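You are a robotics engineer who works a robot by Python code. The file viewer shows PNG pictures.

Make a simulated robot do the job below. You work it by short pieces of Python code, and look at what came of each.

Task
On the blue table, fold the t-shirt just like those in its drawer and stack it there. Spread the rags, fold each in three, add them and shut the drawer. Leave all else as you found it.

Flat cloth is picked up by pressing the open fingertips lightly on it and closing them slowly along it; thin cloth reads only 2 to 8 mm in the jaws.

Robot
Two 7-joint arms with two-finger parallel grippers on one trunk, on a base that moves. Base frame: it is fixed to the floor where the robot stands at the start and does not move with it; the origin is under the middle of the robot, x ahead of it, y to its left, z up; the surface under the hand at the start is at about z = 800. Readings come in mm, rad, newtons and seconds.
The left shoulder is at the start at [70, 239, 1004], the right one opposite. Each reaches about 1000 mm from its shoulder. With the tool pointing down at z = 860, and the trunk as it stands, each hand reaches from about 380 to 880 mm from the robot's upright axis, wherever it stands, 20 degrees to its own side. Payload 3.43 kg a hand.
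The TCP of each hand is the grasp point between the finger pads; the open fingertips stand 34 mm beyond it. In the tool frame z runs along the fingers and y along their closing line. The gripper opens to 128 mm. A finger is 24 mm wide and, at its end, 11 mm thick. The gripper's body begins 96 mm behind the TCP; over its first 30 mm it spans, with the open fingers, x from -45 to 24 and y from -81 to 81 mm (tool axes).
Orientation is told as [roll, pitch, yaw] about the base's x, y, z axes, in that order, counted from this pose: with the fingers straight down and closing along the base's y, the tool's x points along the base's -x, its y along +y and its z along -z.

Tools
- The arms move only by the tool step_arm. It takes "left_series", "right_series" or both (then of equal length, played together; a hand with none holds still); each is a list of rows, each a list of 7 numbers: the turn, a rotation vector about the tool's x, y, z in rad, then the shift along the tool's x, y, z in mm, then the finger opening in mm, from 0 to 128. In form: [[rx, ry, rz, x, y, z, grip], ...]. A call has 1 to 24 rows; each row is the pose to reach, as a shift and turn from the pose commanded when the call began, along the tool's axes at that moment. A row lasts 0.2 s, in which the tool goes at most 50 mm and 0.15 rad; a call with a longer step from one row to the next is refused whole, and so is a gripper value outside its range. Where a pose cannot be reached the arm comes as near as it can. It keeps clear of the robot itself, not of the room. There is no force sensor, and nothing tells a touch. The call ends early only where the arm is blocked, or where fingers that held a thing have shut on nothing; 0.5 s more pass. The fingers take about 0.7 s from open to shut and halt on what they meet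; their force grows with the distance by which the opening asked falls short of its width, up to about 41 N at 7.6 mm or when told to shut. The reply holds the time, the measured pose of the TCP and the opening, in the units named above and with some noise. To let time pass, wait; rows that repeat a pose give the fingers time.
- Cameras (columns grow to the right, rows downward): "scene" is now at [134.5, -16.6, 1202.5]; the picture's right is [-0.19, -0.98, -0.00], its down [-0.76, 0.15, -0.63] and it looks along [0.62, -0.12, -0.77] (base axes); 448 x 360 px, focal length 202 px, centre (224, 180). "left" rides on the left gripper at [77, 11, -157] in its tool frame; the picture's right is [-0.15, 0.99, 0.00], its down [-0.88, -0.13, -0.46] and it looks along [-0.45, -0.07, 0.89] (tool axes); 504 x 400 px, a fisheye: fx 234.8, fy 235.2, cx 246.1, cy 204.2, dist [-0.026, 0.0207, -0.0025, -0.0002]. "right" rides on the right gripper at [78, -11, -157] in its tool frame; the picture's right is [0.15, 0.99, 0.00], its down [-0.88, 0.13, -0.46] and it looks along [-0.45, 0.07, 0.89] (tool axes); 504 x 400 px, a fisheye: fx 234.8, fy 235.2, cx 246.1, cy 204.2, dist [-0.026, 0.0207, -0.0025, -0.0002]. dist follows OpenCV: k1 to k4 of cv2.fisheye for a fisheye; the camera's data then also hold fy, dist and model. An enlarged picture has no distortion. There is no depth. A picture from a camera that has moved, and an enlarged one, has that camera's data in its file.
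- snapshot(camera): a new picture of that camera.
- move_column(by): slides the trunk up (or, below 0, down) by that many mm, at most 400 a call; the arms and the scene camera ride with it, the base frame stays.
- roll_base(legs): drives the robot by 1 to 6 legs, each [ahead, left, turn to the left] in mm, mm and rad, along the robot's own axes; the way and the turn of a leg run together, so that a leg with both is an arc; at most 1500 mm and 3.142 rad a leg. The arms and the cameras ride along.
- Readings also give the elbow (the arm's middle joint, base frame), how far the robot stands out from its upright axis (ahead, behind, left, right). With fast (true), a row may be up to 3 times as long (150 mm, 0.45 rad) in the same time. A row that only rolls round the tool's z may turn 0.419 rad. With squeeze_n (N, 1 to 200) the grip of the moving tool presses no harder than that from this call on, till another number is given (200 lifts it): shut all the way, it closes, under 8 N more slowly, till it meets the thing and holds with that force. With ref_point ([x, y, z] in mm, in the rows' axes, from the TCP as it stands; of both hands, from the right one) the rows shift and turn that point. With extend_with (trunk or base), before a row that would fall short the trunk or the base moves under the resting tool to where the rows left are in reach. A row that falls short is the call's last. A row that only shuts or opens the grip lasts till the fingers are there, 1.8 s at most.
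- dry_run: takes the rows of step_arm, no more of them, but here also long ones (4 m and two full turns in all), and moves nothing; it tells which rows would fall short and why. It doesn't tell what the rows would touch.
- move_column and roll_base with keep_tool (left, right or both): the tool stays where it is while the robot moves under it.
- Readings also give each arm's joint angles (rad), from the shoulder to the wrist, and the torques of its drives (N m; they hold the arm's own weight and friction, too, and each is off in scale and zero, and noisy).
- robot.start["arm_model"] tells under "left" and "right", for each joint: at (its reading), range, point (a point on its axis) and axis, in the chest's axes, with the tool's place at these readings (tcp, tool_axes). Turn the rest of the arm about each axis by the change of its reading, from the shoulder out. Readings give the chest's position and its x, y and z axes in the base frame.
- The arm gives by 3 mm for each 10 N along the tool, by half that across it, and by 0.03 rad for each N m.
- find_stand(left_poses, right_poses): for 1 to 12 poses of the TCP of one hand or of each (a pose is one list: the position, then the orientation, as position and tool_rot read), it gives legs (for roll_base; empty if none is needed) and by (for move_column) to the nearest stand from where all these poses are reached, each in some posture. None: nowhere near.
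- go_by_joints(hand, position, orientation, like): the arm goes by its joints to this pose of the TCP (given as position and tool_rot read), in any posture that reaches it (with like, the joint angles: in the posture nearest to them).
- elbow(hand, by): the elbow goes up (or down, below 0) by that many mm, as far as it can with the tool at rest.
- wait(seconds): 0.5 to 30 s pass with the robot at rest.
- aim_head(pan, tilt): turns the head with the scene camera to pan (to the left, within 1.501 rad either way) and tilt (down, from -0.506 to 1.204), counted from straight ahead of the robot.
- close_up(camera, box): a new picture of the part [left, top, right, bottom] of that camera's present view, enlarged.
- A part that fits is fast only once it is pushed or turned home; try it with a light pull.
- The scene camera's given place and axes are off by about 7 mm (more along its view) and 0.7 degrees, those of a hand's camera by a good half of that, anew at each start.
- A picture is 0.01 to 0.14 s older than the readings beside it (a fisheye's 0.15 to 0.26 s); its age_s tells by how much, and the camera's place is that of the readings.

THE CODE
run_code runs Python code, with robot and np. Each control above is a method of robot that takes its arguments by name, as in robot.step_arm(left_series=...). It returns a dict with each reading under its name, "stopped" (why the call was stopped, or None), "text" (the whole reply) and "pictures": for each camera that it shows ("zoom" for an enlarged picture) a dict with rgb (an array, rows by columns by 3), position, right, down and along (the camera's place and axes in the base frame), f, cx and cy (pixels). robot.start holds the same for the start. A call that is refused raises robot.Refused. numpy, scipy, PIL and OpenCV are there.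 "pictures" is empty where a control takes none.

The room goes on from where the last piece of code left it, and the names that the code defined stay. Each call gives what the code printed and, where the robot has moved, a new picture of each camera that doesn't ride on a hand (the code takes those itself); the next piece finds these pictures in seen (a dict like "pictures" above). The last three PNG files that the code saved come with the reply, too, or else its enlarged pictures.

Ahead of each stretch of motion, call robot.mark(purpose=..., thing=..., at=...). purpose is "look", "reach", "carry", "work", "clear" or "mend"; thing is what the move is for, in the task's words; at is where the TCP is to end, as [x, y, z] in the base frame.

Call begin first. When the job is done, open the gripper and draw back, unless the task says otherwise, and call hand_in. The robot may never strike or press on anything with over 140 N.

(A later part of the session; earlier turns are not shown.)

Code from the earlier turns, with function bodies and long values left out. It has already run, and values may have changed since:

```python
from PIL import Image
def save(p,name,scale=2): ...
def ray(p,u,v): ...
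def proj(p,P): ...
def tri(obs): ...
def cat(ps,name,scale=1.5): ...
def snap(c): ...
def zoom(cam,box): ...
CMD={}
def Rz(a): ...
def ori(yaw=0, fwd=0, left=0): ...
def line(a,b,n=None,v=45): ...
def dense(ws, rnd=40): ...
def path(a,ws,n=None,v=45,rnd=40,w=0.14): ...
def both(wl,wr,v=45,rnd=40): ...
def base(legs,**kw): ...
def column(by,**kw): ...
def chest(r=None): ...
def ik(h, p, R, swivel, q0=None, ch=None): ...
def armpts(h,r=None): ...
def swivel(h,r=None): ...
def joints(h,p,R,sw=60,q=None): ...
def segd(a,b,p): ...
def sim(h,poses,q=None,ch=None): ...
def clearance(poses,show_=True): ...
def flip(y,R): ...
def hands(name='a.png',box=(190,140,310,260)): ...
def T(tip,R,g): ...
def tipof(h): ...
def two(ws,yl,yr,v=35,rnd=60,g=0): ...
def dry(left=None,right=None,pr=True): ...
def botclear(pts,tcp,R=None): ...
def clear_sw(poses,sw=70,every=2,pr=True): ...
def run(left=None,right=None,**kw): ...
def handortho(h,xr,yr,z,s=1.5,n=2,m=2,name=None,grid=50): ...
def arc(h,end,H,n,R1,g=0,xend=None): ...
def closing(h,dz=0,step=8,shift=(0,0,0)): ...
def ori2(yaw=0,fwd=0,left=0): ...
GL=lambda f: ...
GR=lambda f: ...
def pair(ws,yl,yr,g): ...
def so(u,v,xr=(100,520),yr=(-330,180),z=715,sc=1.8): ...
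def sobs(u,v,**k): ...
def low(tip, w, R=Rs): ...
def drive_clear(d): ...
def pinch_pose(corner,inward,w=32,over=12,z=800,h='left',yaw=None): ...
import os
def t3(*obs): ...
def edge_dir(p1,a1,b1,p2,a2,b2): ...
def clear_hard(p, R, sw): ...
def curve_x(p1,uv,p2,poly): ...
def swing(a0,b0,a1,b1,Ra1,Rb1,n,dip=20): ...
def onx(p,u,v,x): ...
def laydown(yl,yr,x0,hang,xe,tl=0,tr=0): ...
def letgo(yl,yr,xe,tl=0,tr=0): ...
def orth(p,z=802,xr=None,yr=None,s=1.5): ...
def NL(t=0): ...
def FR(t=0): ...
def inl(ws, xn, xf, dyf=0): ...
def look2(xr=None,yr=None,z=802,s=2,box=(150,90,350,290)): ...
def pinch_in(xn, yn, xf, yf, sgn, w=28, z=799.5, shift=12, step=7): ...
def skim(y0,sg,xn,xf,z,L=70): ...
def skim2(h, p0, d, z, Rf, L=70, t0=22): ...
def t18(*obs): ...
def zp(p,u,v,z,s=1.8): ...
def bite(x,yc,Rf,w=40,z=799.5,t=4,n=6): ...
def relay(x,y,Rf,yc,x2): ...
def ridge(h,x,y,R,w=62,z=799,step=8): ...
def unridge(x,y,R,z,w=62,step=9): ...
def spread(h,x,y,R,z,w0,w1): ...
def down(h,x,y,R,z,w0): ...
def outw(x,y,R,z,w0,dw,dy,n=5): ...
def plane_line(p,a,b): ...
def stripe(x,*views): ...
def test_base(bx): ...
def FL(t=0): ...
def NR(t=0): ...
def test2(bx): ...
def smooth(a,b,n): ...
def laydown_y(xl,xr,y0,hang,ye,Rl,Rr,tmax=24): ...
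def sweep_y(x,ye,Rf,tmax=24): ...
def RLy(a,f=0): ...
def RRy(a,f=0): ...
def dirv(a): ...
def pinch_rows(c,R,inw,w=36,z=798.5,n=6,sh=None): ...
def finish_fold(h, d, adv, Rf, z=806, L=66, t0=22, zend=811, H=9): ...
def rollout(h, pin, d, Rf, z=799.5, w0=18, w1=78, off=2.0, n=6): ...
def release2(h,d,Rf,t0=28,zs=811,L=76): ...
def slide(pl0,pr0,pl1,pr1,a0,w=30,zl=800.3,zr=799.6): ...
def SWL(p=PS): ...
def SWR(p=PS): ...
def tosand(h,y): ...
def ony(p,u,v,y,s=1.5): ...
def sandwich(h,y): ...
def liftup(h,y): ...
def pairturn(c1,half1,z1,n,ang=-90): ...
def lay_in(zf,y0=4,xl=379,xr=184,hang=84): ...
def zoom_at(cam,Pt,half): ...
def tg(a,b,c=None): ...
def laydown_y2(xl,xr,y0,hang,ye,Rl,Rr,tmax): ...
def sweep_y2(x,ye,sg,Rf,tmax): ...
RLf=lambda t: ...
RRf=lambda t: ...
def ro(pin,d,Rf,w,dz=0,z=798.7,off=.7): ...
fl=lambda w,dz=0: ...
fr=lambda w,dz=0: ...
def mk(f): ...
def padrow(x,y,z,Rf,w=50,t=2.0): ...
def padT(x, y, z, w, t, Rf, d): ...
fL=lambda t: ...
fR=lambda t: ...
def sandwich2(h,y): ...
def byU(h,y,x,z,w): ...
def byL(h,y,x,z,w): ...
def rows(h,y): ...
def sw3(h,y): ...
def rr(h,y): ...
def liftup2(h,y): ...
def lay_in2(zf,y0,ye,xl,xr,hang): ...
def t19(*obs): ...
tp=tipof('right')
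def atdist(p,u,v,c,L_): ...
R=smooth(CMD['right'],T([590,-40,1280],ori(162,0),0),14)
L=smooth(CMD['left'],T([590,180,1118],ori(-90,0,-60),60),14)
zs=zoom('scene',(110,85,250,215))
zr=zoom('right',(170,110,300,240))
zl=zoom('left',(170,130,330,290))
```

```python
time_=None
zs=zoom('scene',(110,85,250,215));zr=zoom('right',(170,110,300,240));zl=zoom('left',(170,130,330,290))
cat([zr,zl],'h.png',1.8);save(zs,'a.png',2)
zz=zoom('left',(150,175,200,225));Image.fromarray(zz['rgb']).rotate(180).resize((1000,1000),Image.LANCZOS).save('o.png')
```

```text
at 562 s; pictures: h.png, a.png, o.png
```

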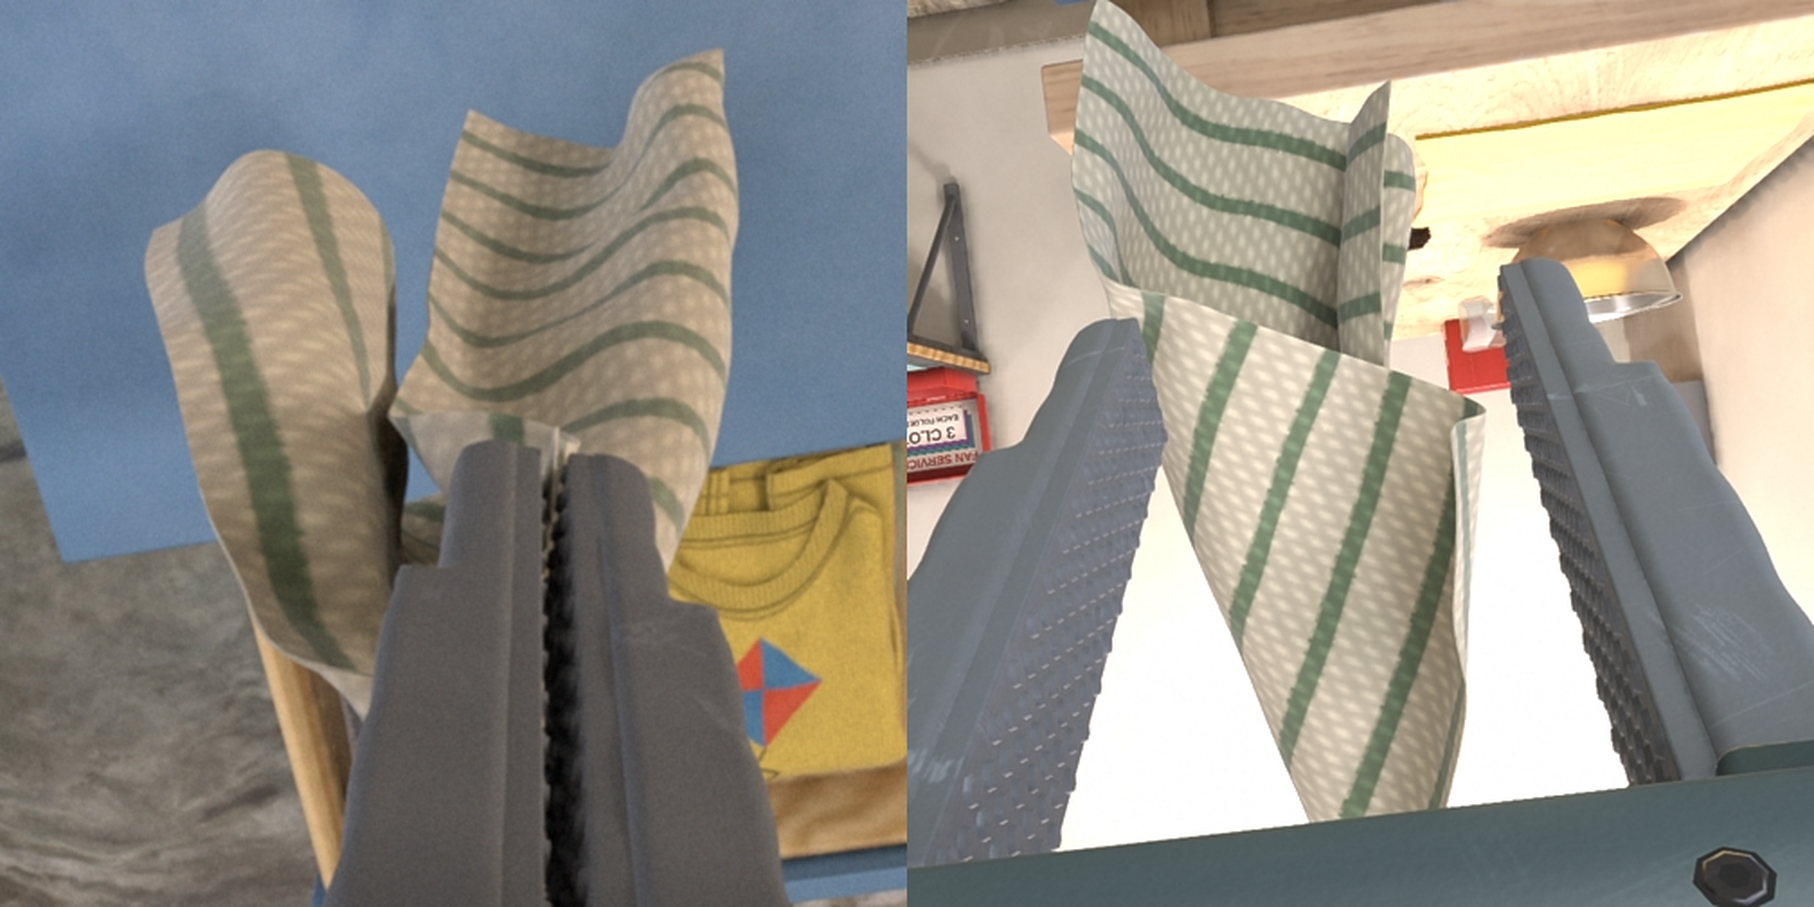

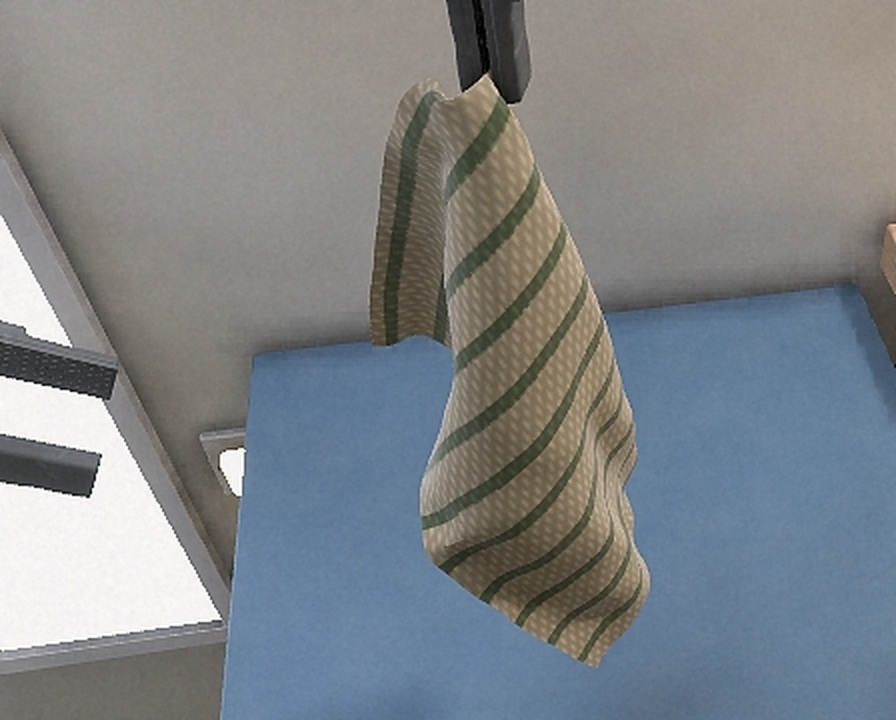

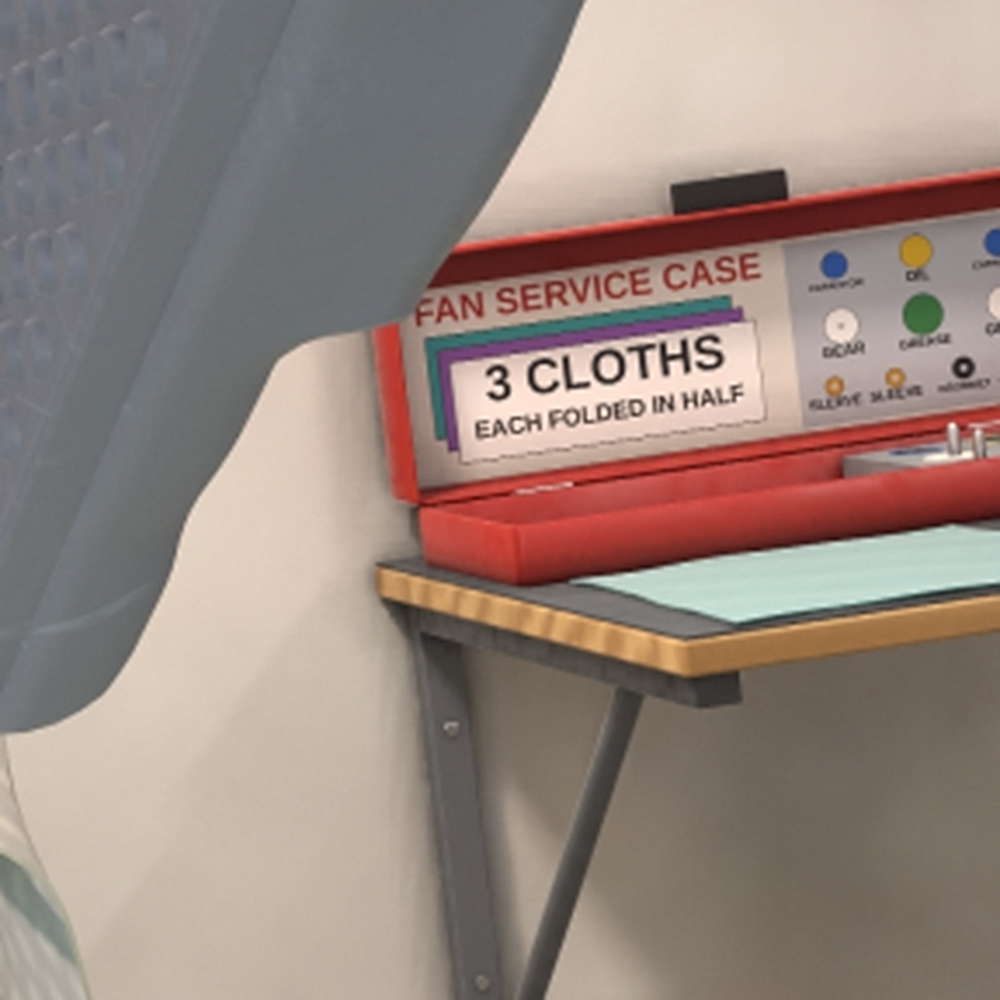

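```python
def tt(r_=None,l_=None,s_=None):
    o=[]
    if r_: o.append((zr,r_[0]/1.8,r_[1]/1.8))
    if l_: o.append((zl,(l_[0]-907)/1.8,l_[1]/1.8))
    if s_: o.append((zs,s_[0]/2,s_[1]/2))
    return tri(o)
print('corner',tt((152,232),(1454,426),(372,346)),tt((152,232),(1454,426)))
print('stripe1',tt((197,212),(1472,418),(391,345)))
print('bend',tt((258,150),(1485,410),(418,335)))
print('stripe2',tt((298,153),(1468,402),(441,340)))
print('edge up',tt(None,(1456,600),(376,240)))
print('long corner',tt((470,110),(1388,82)),'diag',tt(None,(1100,0),(597,667)))
```

```text
corner (array([ 612.7,   42.9, 1128.4]), [1.2, 0.5, 1.1]) (array([ 612.6,   44.1, 1128.2]), [0.3, 0.3])
stripe1 (array([ 616.3,   32.9, 1125.8]), [1.4, 1.8, 1.1])
bend (array([ 624. ,   17.5, 1123.3]), [1.4, 1.2, 0.5])
stripe2 (array([ 620.7,    7.5, 1120.1]), [2.7, 2.2, 1.6])
edge up (array([ 611. ,   25. , 1185.8]), [8.5, 8.5])
long corner (array([ 610.1,  -23.1, 1005.7]), [2.3, 2.3]) diag (array([504.5, -54. , 947.3]), [0.8, 0.8])
at 562 s; pictures: none, as the robot has not moved
```

```python
Rg=Rz(12)@ori(-90,0,-70);tg=np.array([619.5,21,1139.]);ax=Rg[:,2];print(ax)
robot.mark(purpose='reach',thing='green-striped rag (second corner)',at=(tg-34*ax).round().tolist())
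L=path(CMD['left'],[T(tg-70*ax,Rg,46),T(tg-22*ax,Rg,42)],v=40,rnd=25)+[T(tg-6*ax,Rg,40),T(tg,Rg,36)]
r=run(L,None)
zs=zoom('scene',(110,85,250,215));zr=zoom('right',(170,110,300,240));zl=zoom('left',(170,130,330,290))
cat([zr,zl],'h.png',1.8);save(zs,'a.png',2)
```

```text
[ 0.19537308 -0.91915808 -0.34202014]
t 564.0 stopped None base [-11.2, -23.9, -0.006] chest z 1329.6
  left [612.3, 52.7, 1150.6] [0.009, -1.227, -1.368] w 36.0 elb [349.0, 530.0, 1276.0] q [1.39, 0.89, -1.58, 1.86, 2.37, -0.43, -1.05] dev [-0.6, 0.4, -0.0]
  right [589.2, -40.6, 1314.0] [-0.002, -0.002, 2.826] w 2.2 elb [437.0, -345.0, 1511.0] q [2.02, 0.27, -1.65, 1.48, 2.0, -1.65, -1.61] dev [-0.8, -0.6, 0.0]
  swivel 89 77 bottle 334
at 564 s; pictures: scene, h.png, a.png
```

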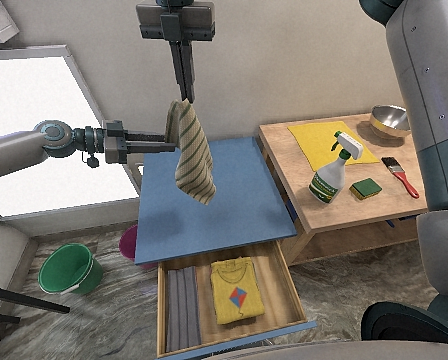

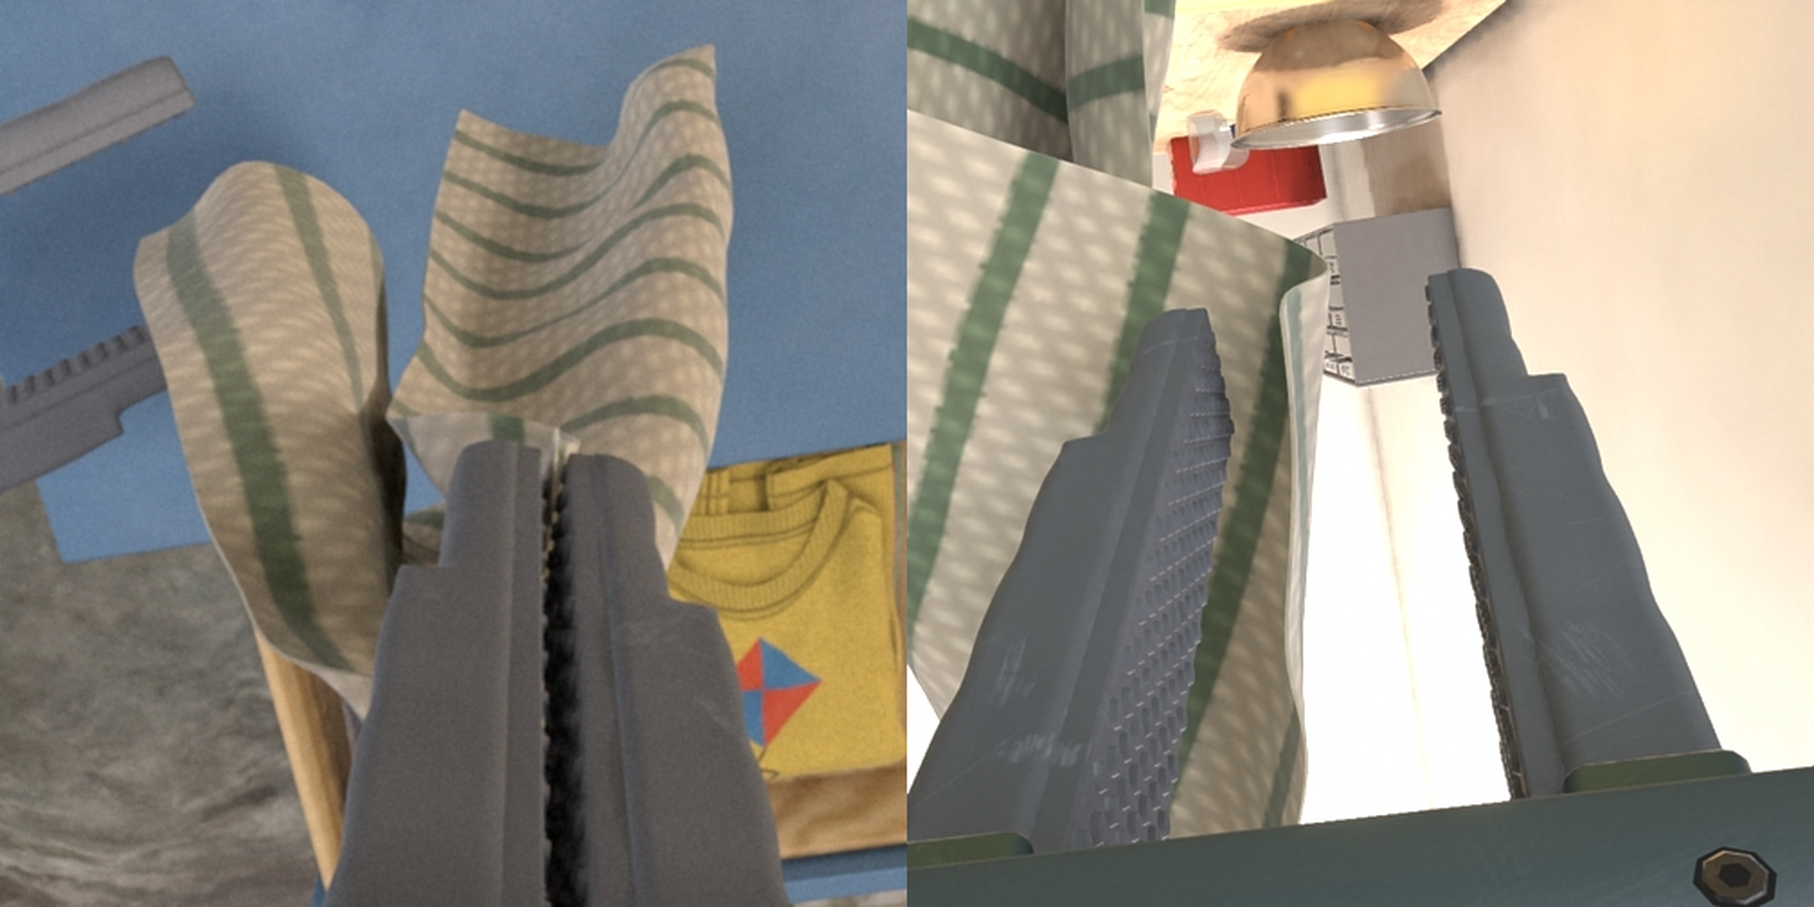

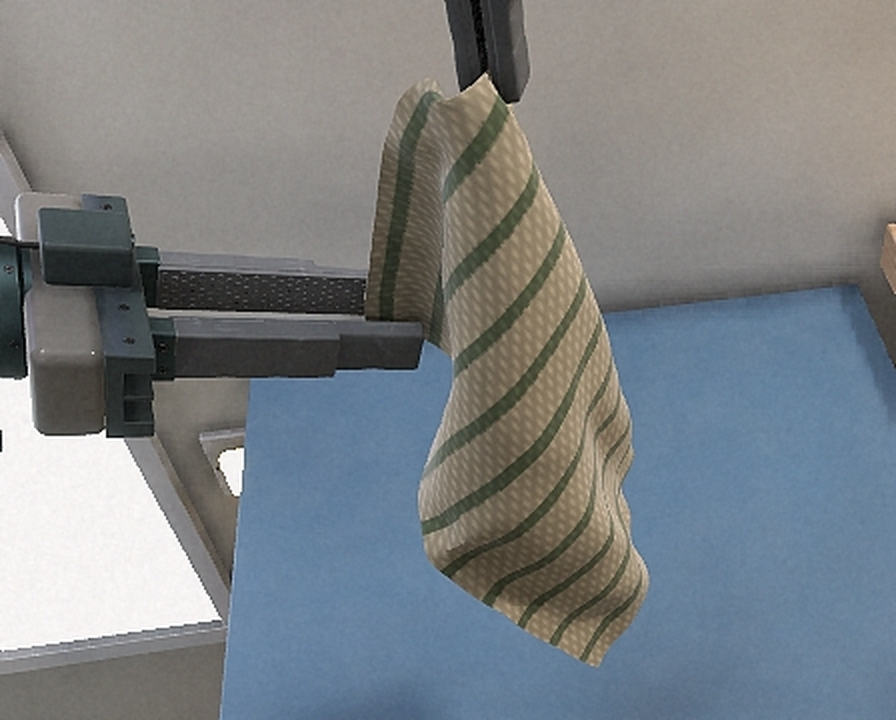

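```python
r=run([T(tg+Rg[:,1]*0,Rg,18),T(tg,Rg,0),T(tg,Rg,0)],None,quiet=True);print(r['left_grip_width'])
assert r['left_grip_width']>0.8
robot.mark(purpose='work',thing='green-striped rag (spread it)',at=[450,185,1180])
a0_,b0_=tipof('left'),tipof('right');print(np.linalg.norm(a0_-b0_))
L,R=swing(a0_,b0_,np.array([450,185,1146.]),np.array([450,-15,1146.]),ori(-90),ori(90,0,-6),15,dip=0)
for sw in(70,85,100): clear_sw(R,sw,2)
r=run(L,R)
r=robot.wait(seconds=1.0)
ps=[snap(c) for c in('scene','left','right')]
cat(ps,'a.png',1.3)
```

```text
1.9
156.4360891866068
bottle clearance at swivel 70 [351, 349, 345, 340, 334, 328, 323, 319, 319]
bottle clearance at swivel 85 [305, 299, 292, 283, 273, 263, 256, 251, 251]
bottle clearance at swivel 100 [257, 249, 239, 227, 216, 206, 199, 196, 196]
t 570.6 stopped None base [-11.2, -23.9, -0.006] chest z 1329.3
  left [449.2, 186.2, 1180.3] [0.003, -0.005, -1.569] w 1.9 elb [329.0, 483.0, 1533.0] q [2.27, 0.73, -2.18, 2.25, 1.92, -1.18, -0.26] dev [-0.8, 1.2, 0.3]
  right [448.7, -11.9, 1179.9] [0.005, 0.105, 1.574] w 2.2 elb [431.0, -305.0, 1537.0] q [2.1, 0.18, -1.92, 1.98, 2.0, -1.27, 0.05] dev [-1.3, -0.5, 0.1]
  swivel 64 59 bottle 366
at 572 s; pictures: scene, a.png
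```

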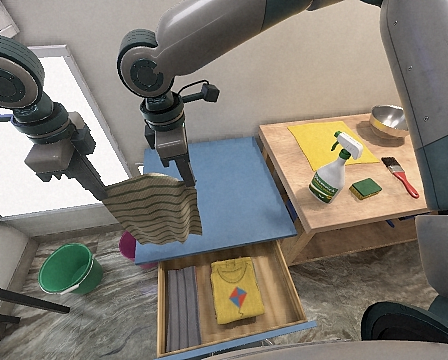

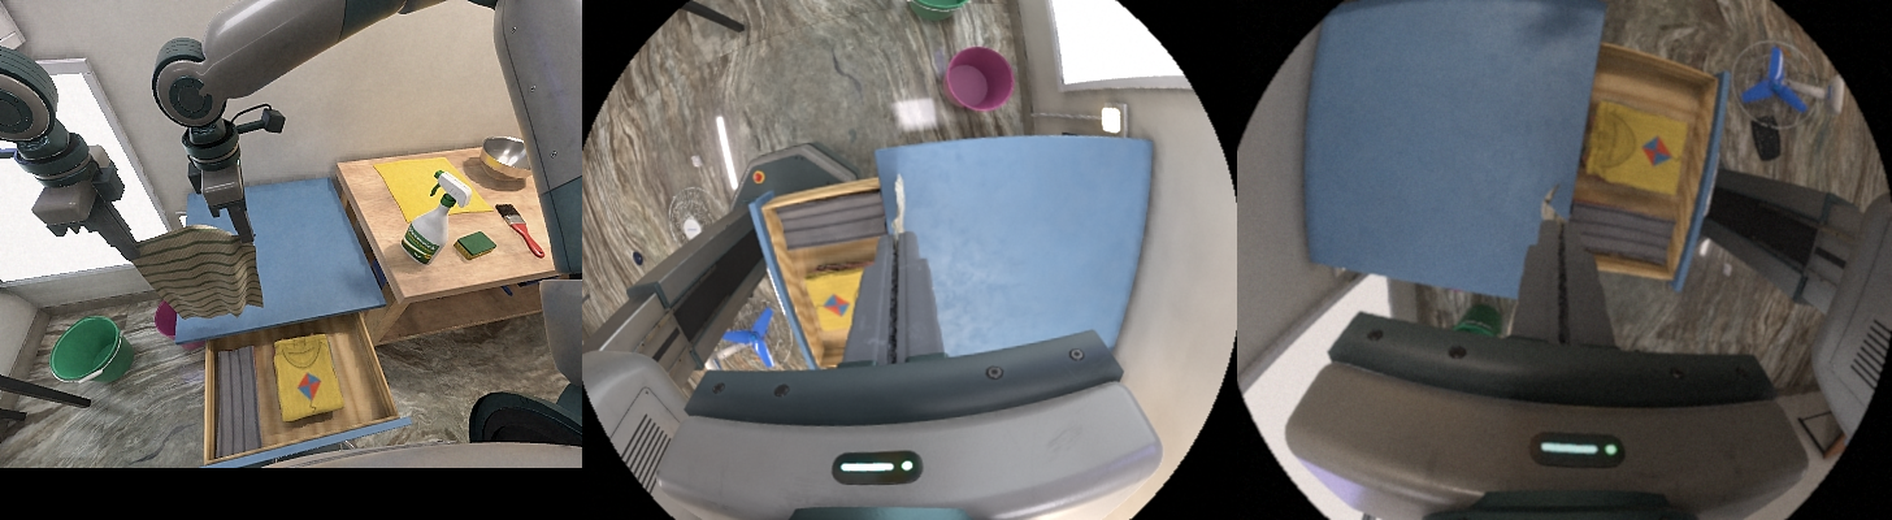

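```python
zs=zoom('scene',(85,155,215,260));zr=zoom('right',(200,120,290,210));zl=zoom('left',(200,120,290,210))
cat([zl,zr],'h.png',1.8);save(zs,'a.png',3)
for P_ in [(450,185,1146),(450,-15,1146),(450,200,846),(450,-35,846),(450,200,880),(450,-35,880)]: print(P_,(proj(zs,P_)*3).round())
```

```text
(450, 185, 1146) [189. 412.]
(450, -15, 1146) [1071.  281.]
(450, 200, 846) [552. 935.]
(450, -35, 846) [1243.  810.]
(450, 200, 880) [518. 894.]
(450, -35, 880) [1236.  766.]
at 572 s; pictures: h.png, a.png
```

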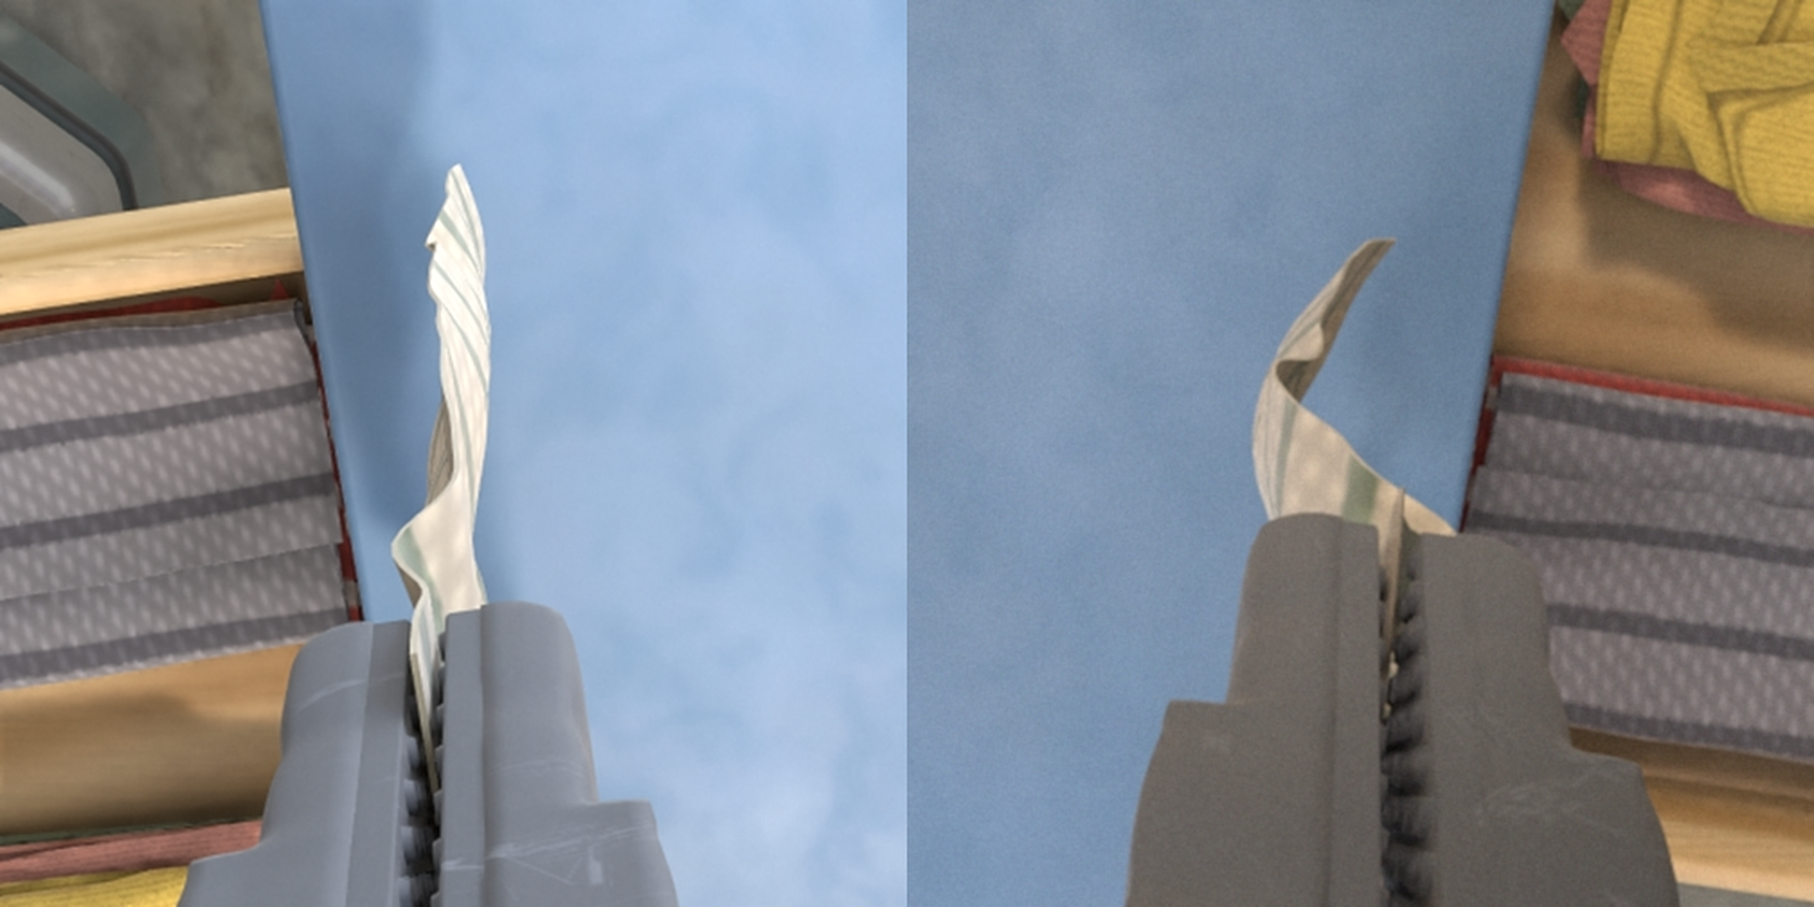

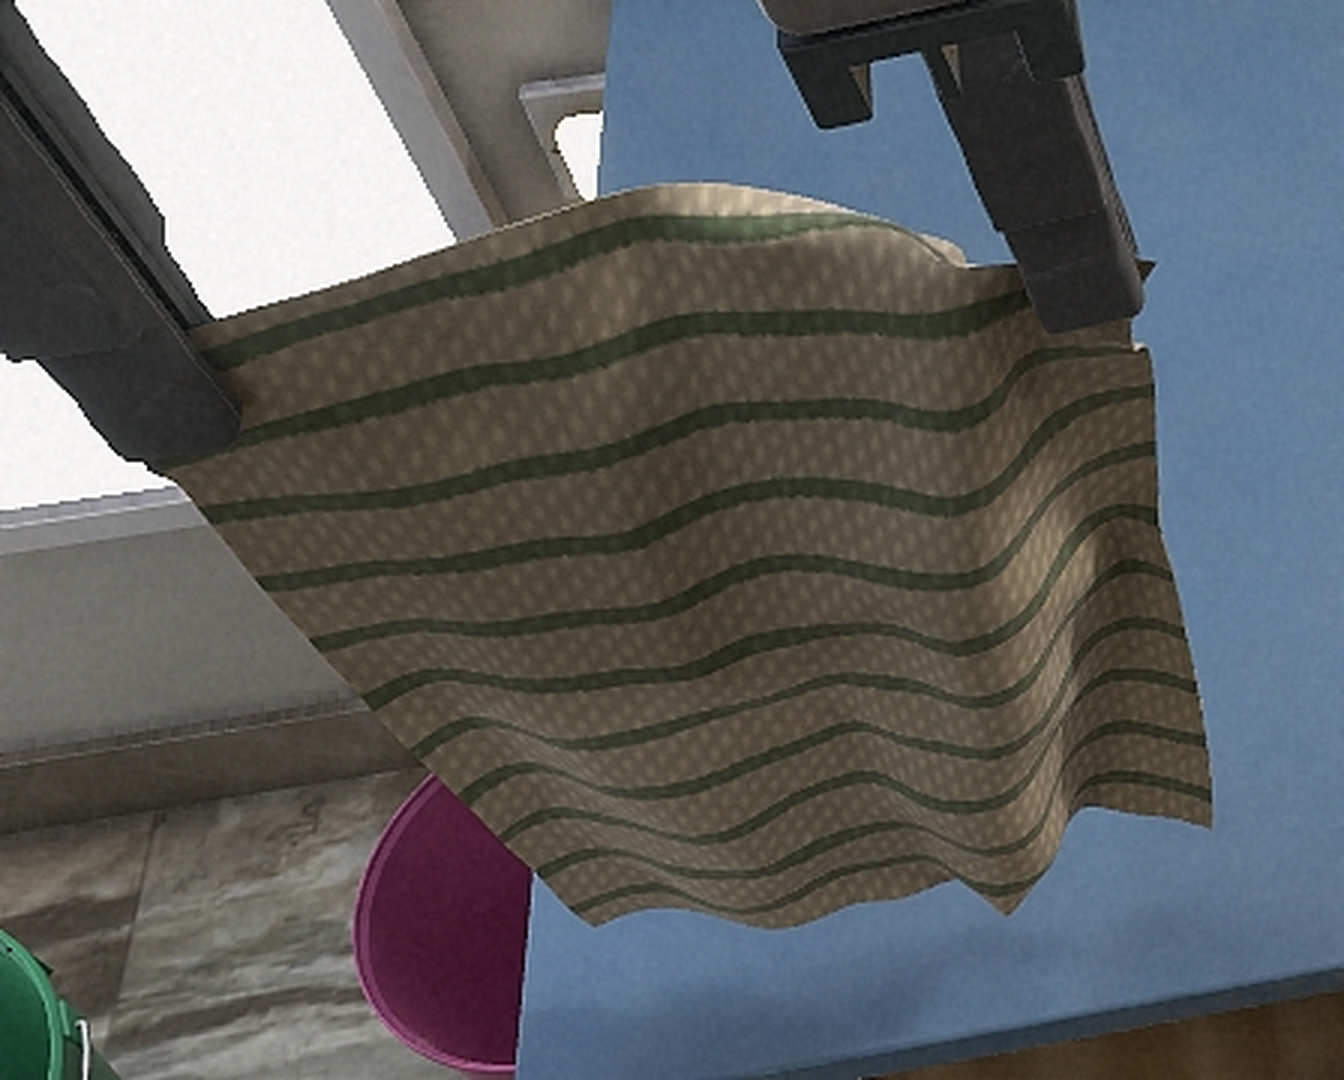

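```python
L=smooth(CMD['left'],T([432,191,1122],ori(-90),0),4);R=smooth(CMD['right'],T([432,-25,1122],ori(90,0,-12),0),4)
r=run(L,R)
r=robot.wait(seconds=0.6)
zs=zoom('scene',(85,160,225,275));save(zs,'a.png',3)
zr=zoom('right',(200,120,290,210));zl=zoom('left',(200,120,290,210));cat([zl,zr],'h.png',1.8)
for P_ in [(432,191,1122),(432,-25,1122),(432,205,826),(432,-40,826)]: print(P_,(proj(zs,P_)*3).round())
```

```text
t 573.5 stopped None base [-11.2, -23.9, -0.006] chest z 1329.6
  left [431.1, 190.9, 1156.0] [0.003, -0.005, -1.569] w 1.9 elb [334.0, 496.0, 1509.0] q [2.2, 0.76, -2.15, 2.33, 1.83, -1.19, -0.19] dev [-0.9, -0.1, 0.0]
  right [431.0, -18.0, 1155.6] [0.0, 0.213, 1.571] w 2.2 elb [435.0, -275.0, 1535.0] q [2.1, 0.1, -1.96, 2.01, 1.98, -1.3, 0.12] dev [-1.0, -0.1, 0.3]
  swivel 66 56 bottle 375
(432, 191, 1122) [190. 446.]
(432, -25, 1122) [1045.  313.]
(432, 205, 826) [517. 877.]
(432, -40, 826) [1170.  755.]
at 575 s; pictures: scene, a.png, h.png
```

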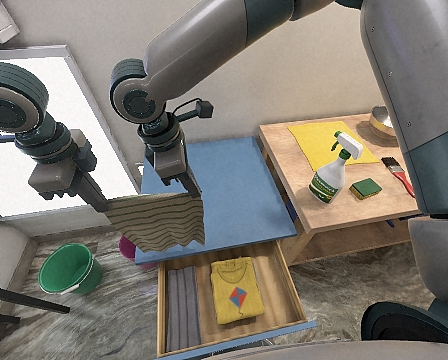

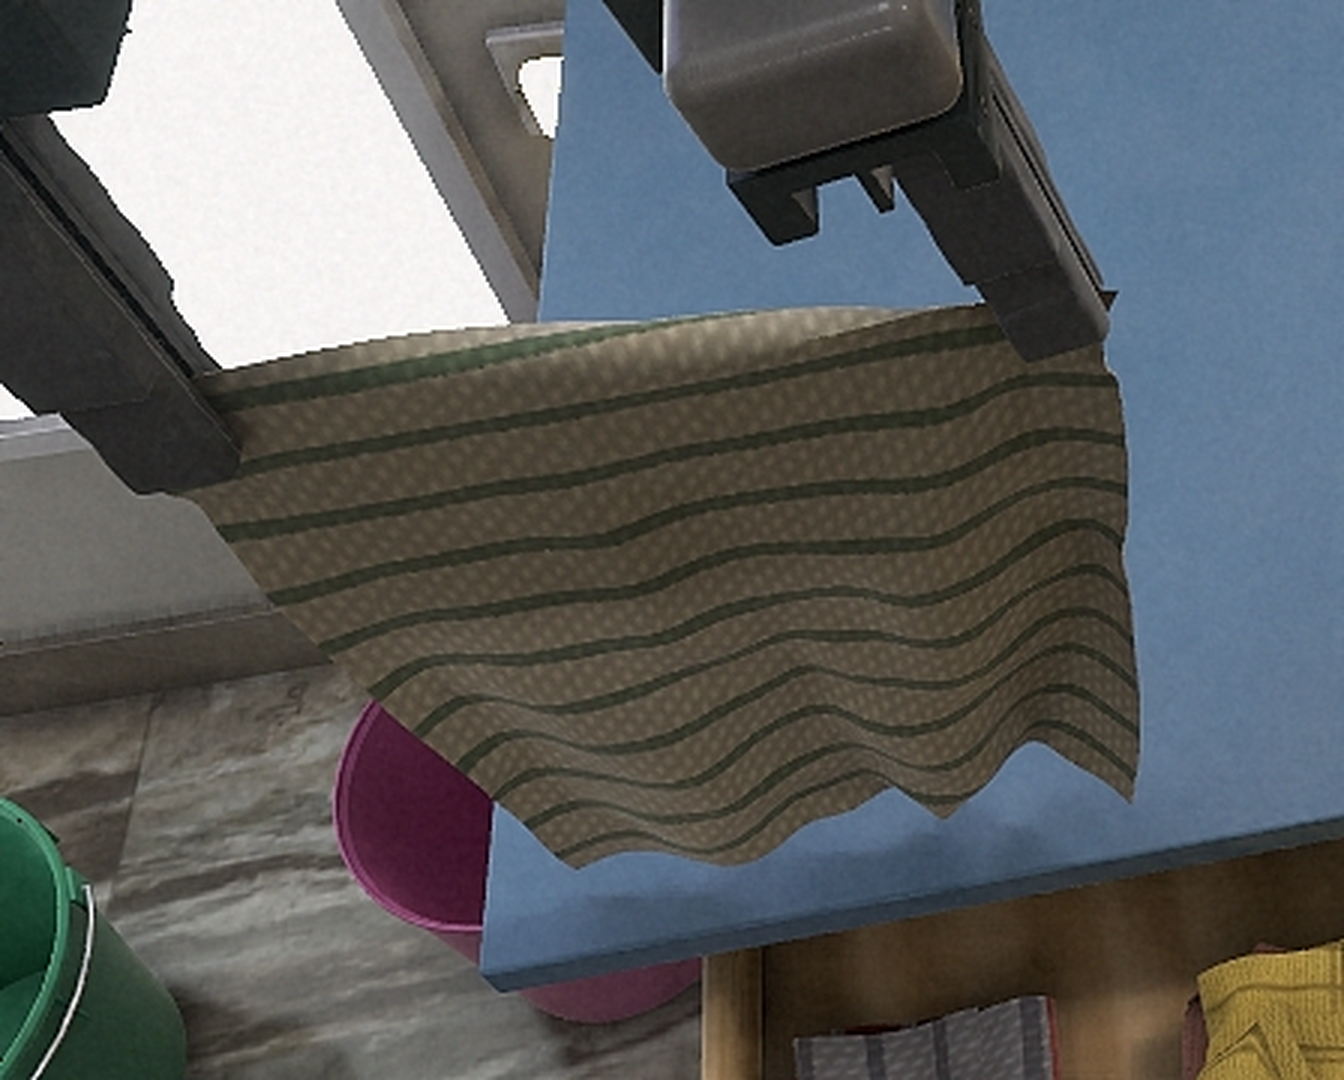

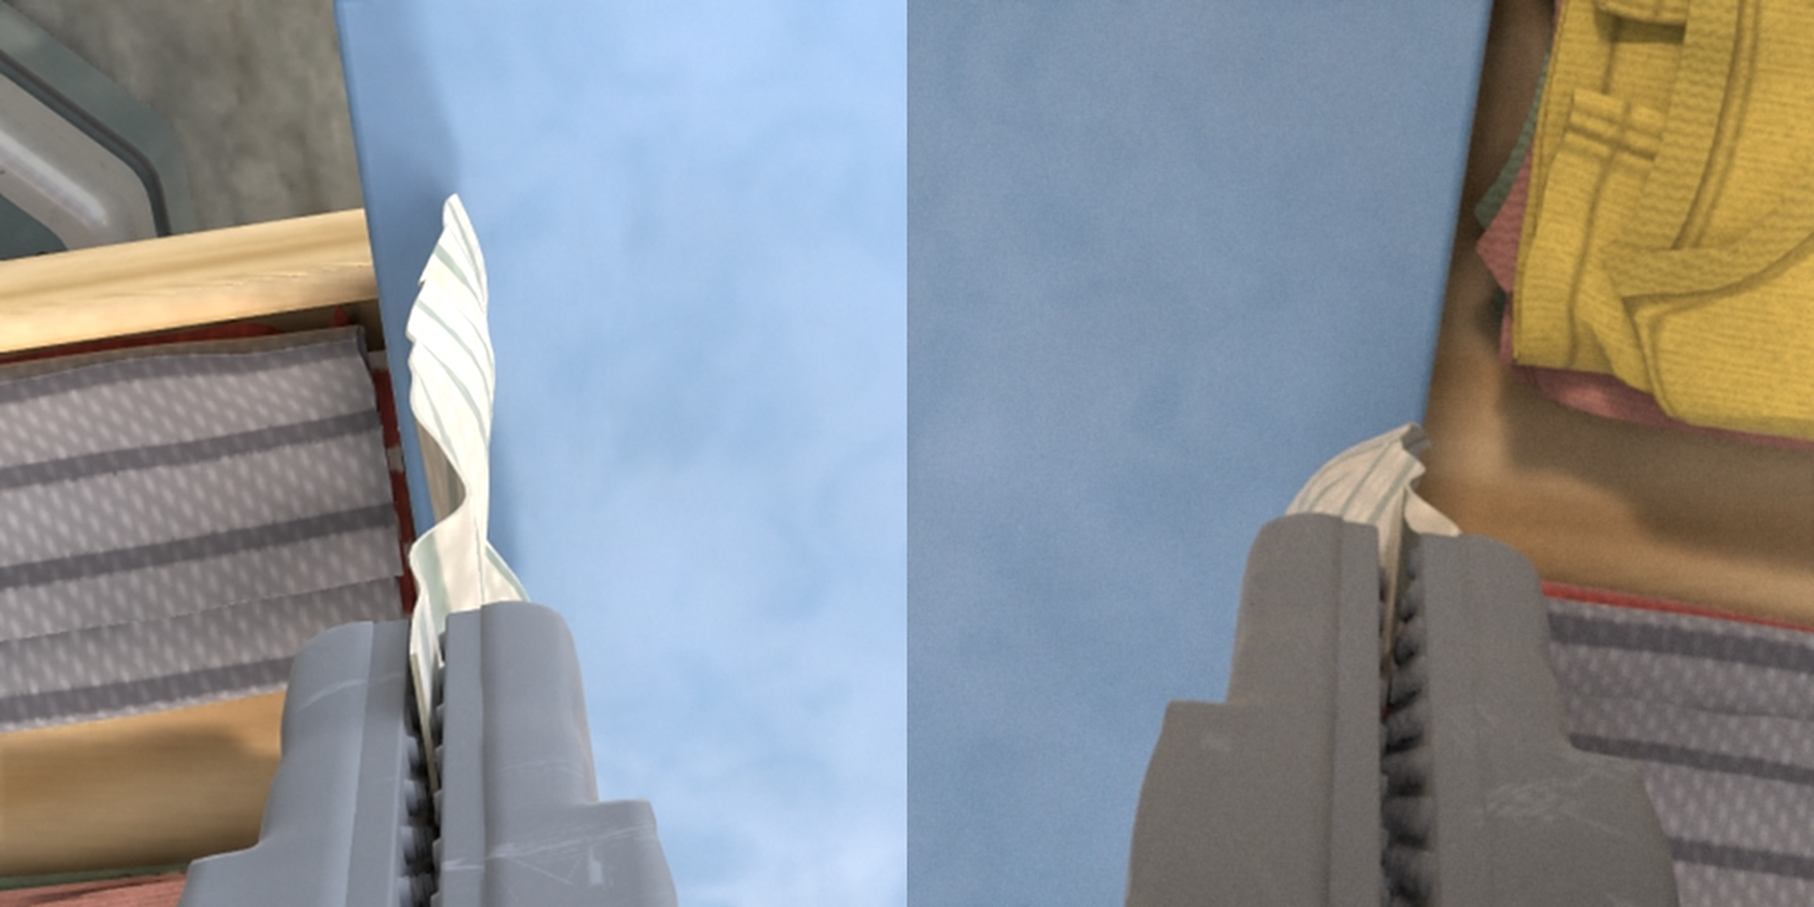

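```python
print(tri([(zs,578/3,868/3),(zl,458/1.8,194/1.8)]),tri([(zs,1133/3,803/3),(zr,(1425-907)/1.8,445/1.8)]))
def onx(p,u,v,x):
    o,dd=ray(p,u,v);return (o+dd*(x-o[0])/dd[0]).round(0)
print([onx(zs,u/3,v/3,430).tolist() for u,v in [(215,403),(200,480),(222,535),(272,602),(325,655),(372,698),(418,738),(462,768),(500,798),(532,825),(562,855),(578,868)]])
```

```text
(array([430.8, 182.8, 826. ]), [0.1, 0.1]) (array([410.6, -22.8, 839.4]), [1.1, 1.1])
[[430.0, 177.0, 1140.0], [430.0, 194.0, 1109.0], [430.0, 200.0, 1083.0], [430.0, 202.0, 1046.0], [430.0, 201.0, 1012.0], [430.0, 199.0, 982.0], [430.0, 196.0, 951.0], [430.0, 191.0, 925.0], [430.0, 188.0, 897.0], [430.0, 185.0, 872.0], [430.0, 184.0, 842.0], [430.0, 182.0, 828.0]]
at 575 s; pictures: none, as the robot has not moved
```

```python
GL=lambda f:ori(-90,f);GR=lambda f:ori2(90,f,-12)
robot.mark(purpose='work',thing='green-striped rag (spread it on the table)',at=[680,191,846])
ws=[(392,1102,0),(388,1062,0),(428,1034,-2),(520,948,-6),(615,858,-10),(664,815,-12)]
S=both([T([x,191,z],GL(f),0) for x,z,f in ws],[T([x-6,-26,z],GR(f),0) for x,z,f in ws],v=28,rnd=25)
print(len(S['left']))
r=run(**S)
zc=zoom_at('scene',(530,85,805),56);save(zc,'a.png',2.6)
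pl=snap('left');pr=snap('right');psn=snap('scene')
o=[orth(p,802,(360,740),(-70,230),2) for p in (pl,pr,psn)];os.remove('_o.png');cat(o,'o.png',1)
```

```text
17
t 578.8 stopped None base [-11.2, -23.9, -0.006] chest z 1328.3
  left [669.8, 190.6, 848.3] [-0.208, -0.003, -1.569] w 1.9 elb [464.0, 340.0, 1256.0] q [1.43, 0.35, -2.1, 1.03, 1.91, -1.18, -0.98] dev [-1.3, -0.4, 0.0]
  right [665.0, -18.7, 847.4] [0.216, 0.202, 1.611] w 2.2 elb [457.0, -150.0, 1217.0] q [1.34, -0.2, -2.14, 0.54, 1.89, -1.4, -0.86] dev [0.1, 0.2, -0.1]
  swivel 63 63 bottle 282
at 579 s; pictures: scene, a.png, o.png
```

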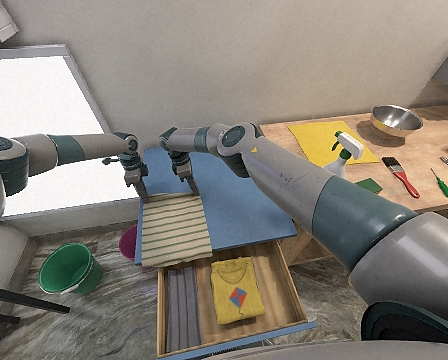

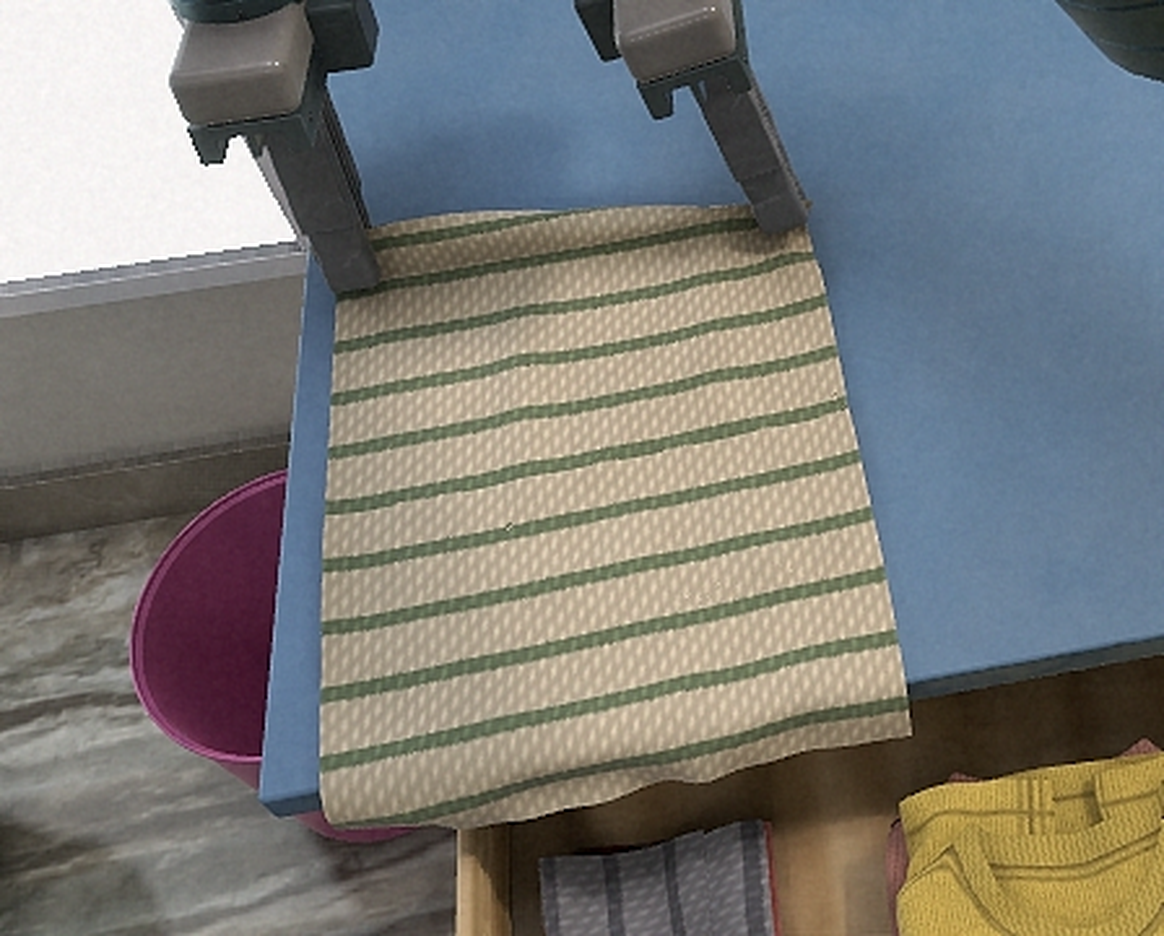

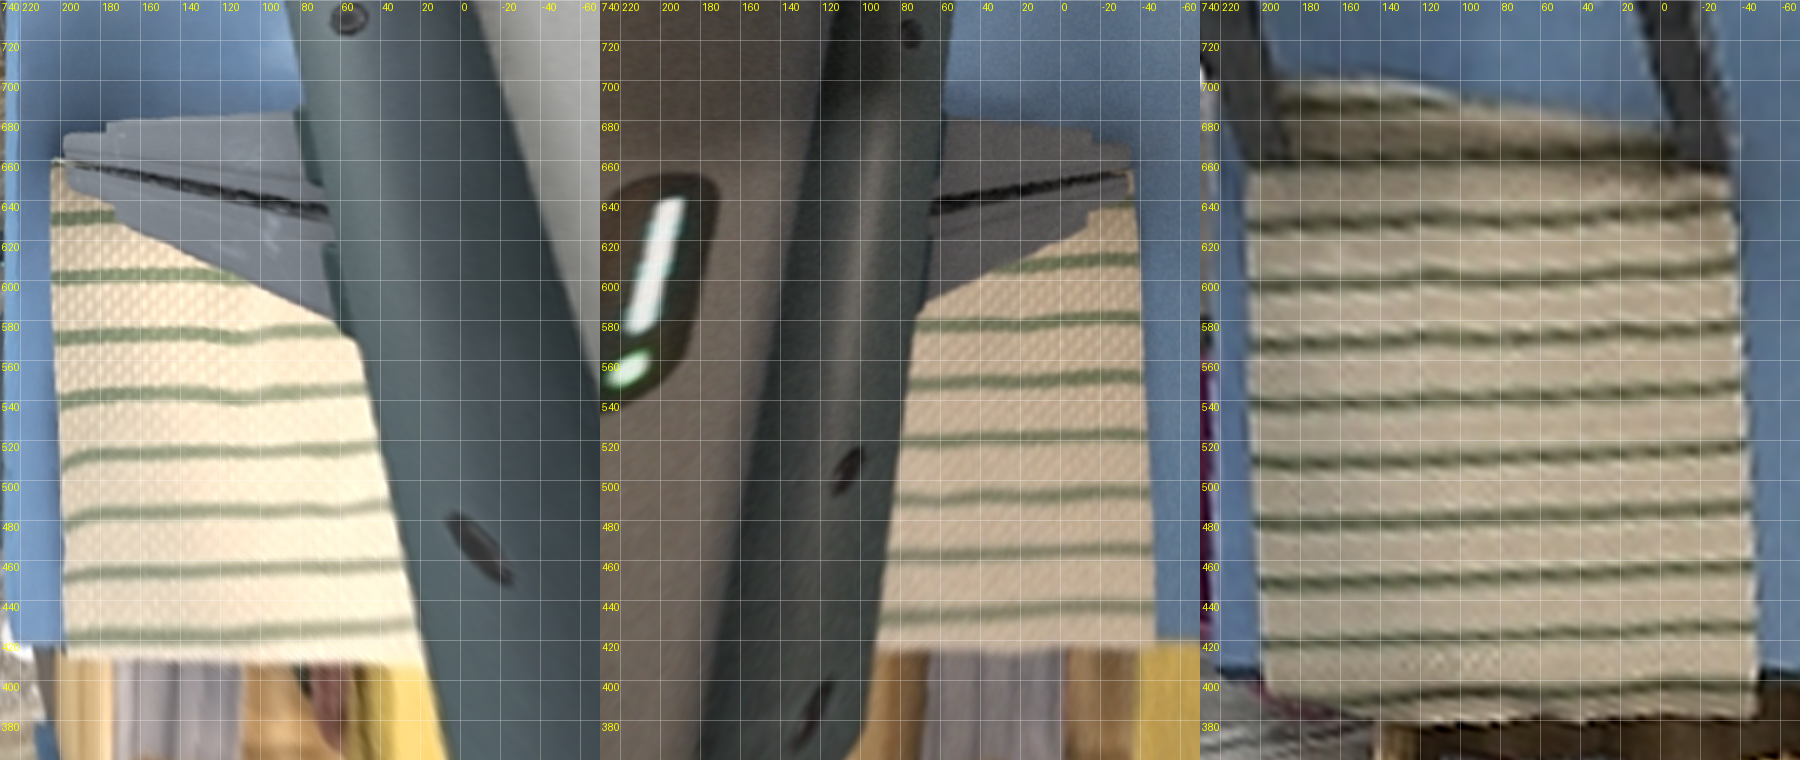

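```python
L=[T([671,190,816],GL(-12),0),T([678,189,818],GL(-12),0),T([678,189,818],GL(-12),0),T([678,189,818],GL(-12),0),T([678,189,818],GL(-12),0)]
R=[T([661,-28,818],GR(-12),0),T([663,-29,822],GR(-12),0),T([668,-29,824],GR(-10),16),T([680,-29,824],GR(-8),40),T([688,-29,824],GR(-6),56)]
r=run(L,R)
zc=zoom_at('scene',(650,85,815),40);save(zc,'a.png',2.6)
za,zb=hands('h.png',(150,100,350,300))
```

```text
t 581.6 stopped None base [-11.2, -23.9, -0.006] chest z 1328.3
  left [684.3, 188.5, 851.4] [-0.208, -0.003, -1.569] w 1.9 elb [466.0, 327.0, 1251.0] q [1.42, 0.32, -2.08, 0.94, 1.92, -1.21, -1.03] dev [-0.8, -0.5, 0.1]
  right [691.1, -21.8, 857.3] [0.112, 0.209, 1.594] w 56.4 elb [462.0, -157.0, 1229.0] q [1.37, -0.18, -2.14, 0.58, 1.84, -1.33, -0.82] dev [-0.4, 0.1, 0.2]
  swivel 63 63 bottle 277
at 582 s; pictures: scene, a.png, h.png
```

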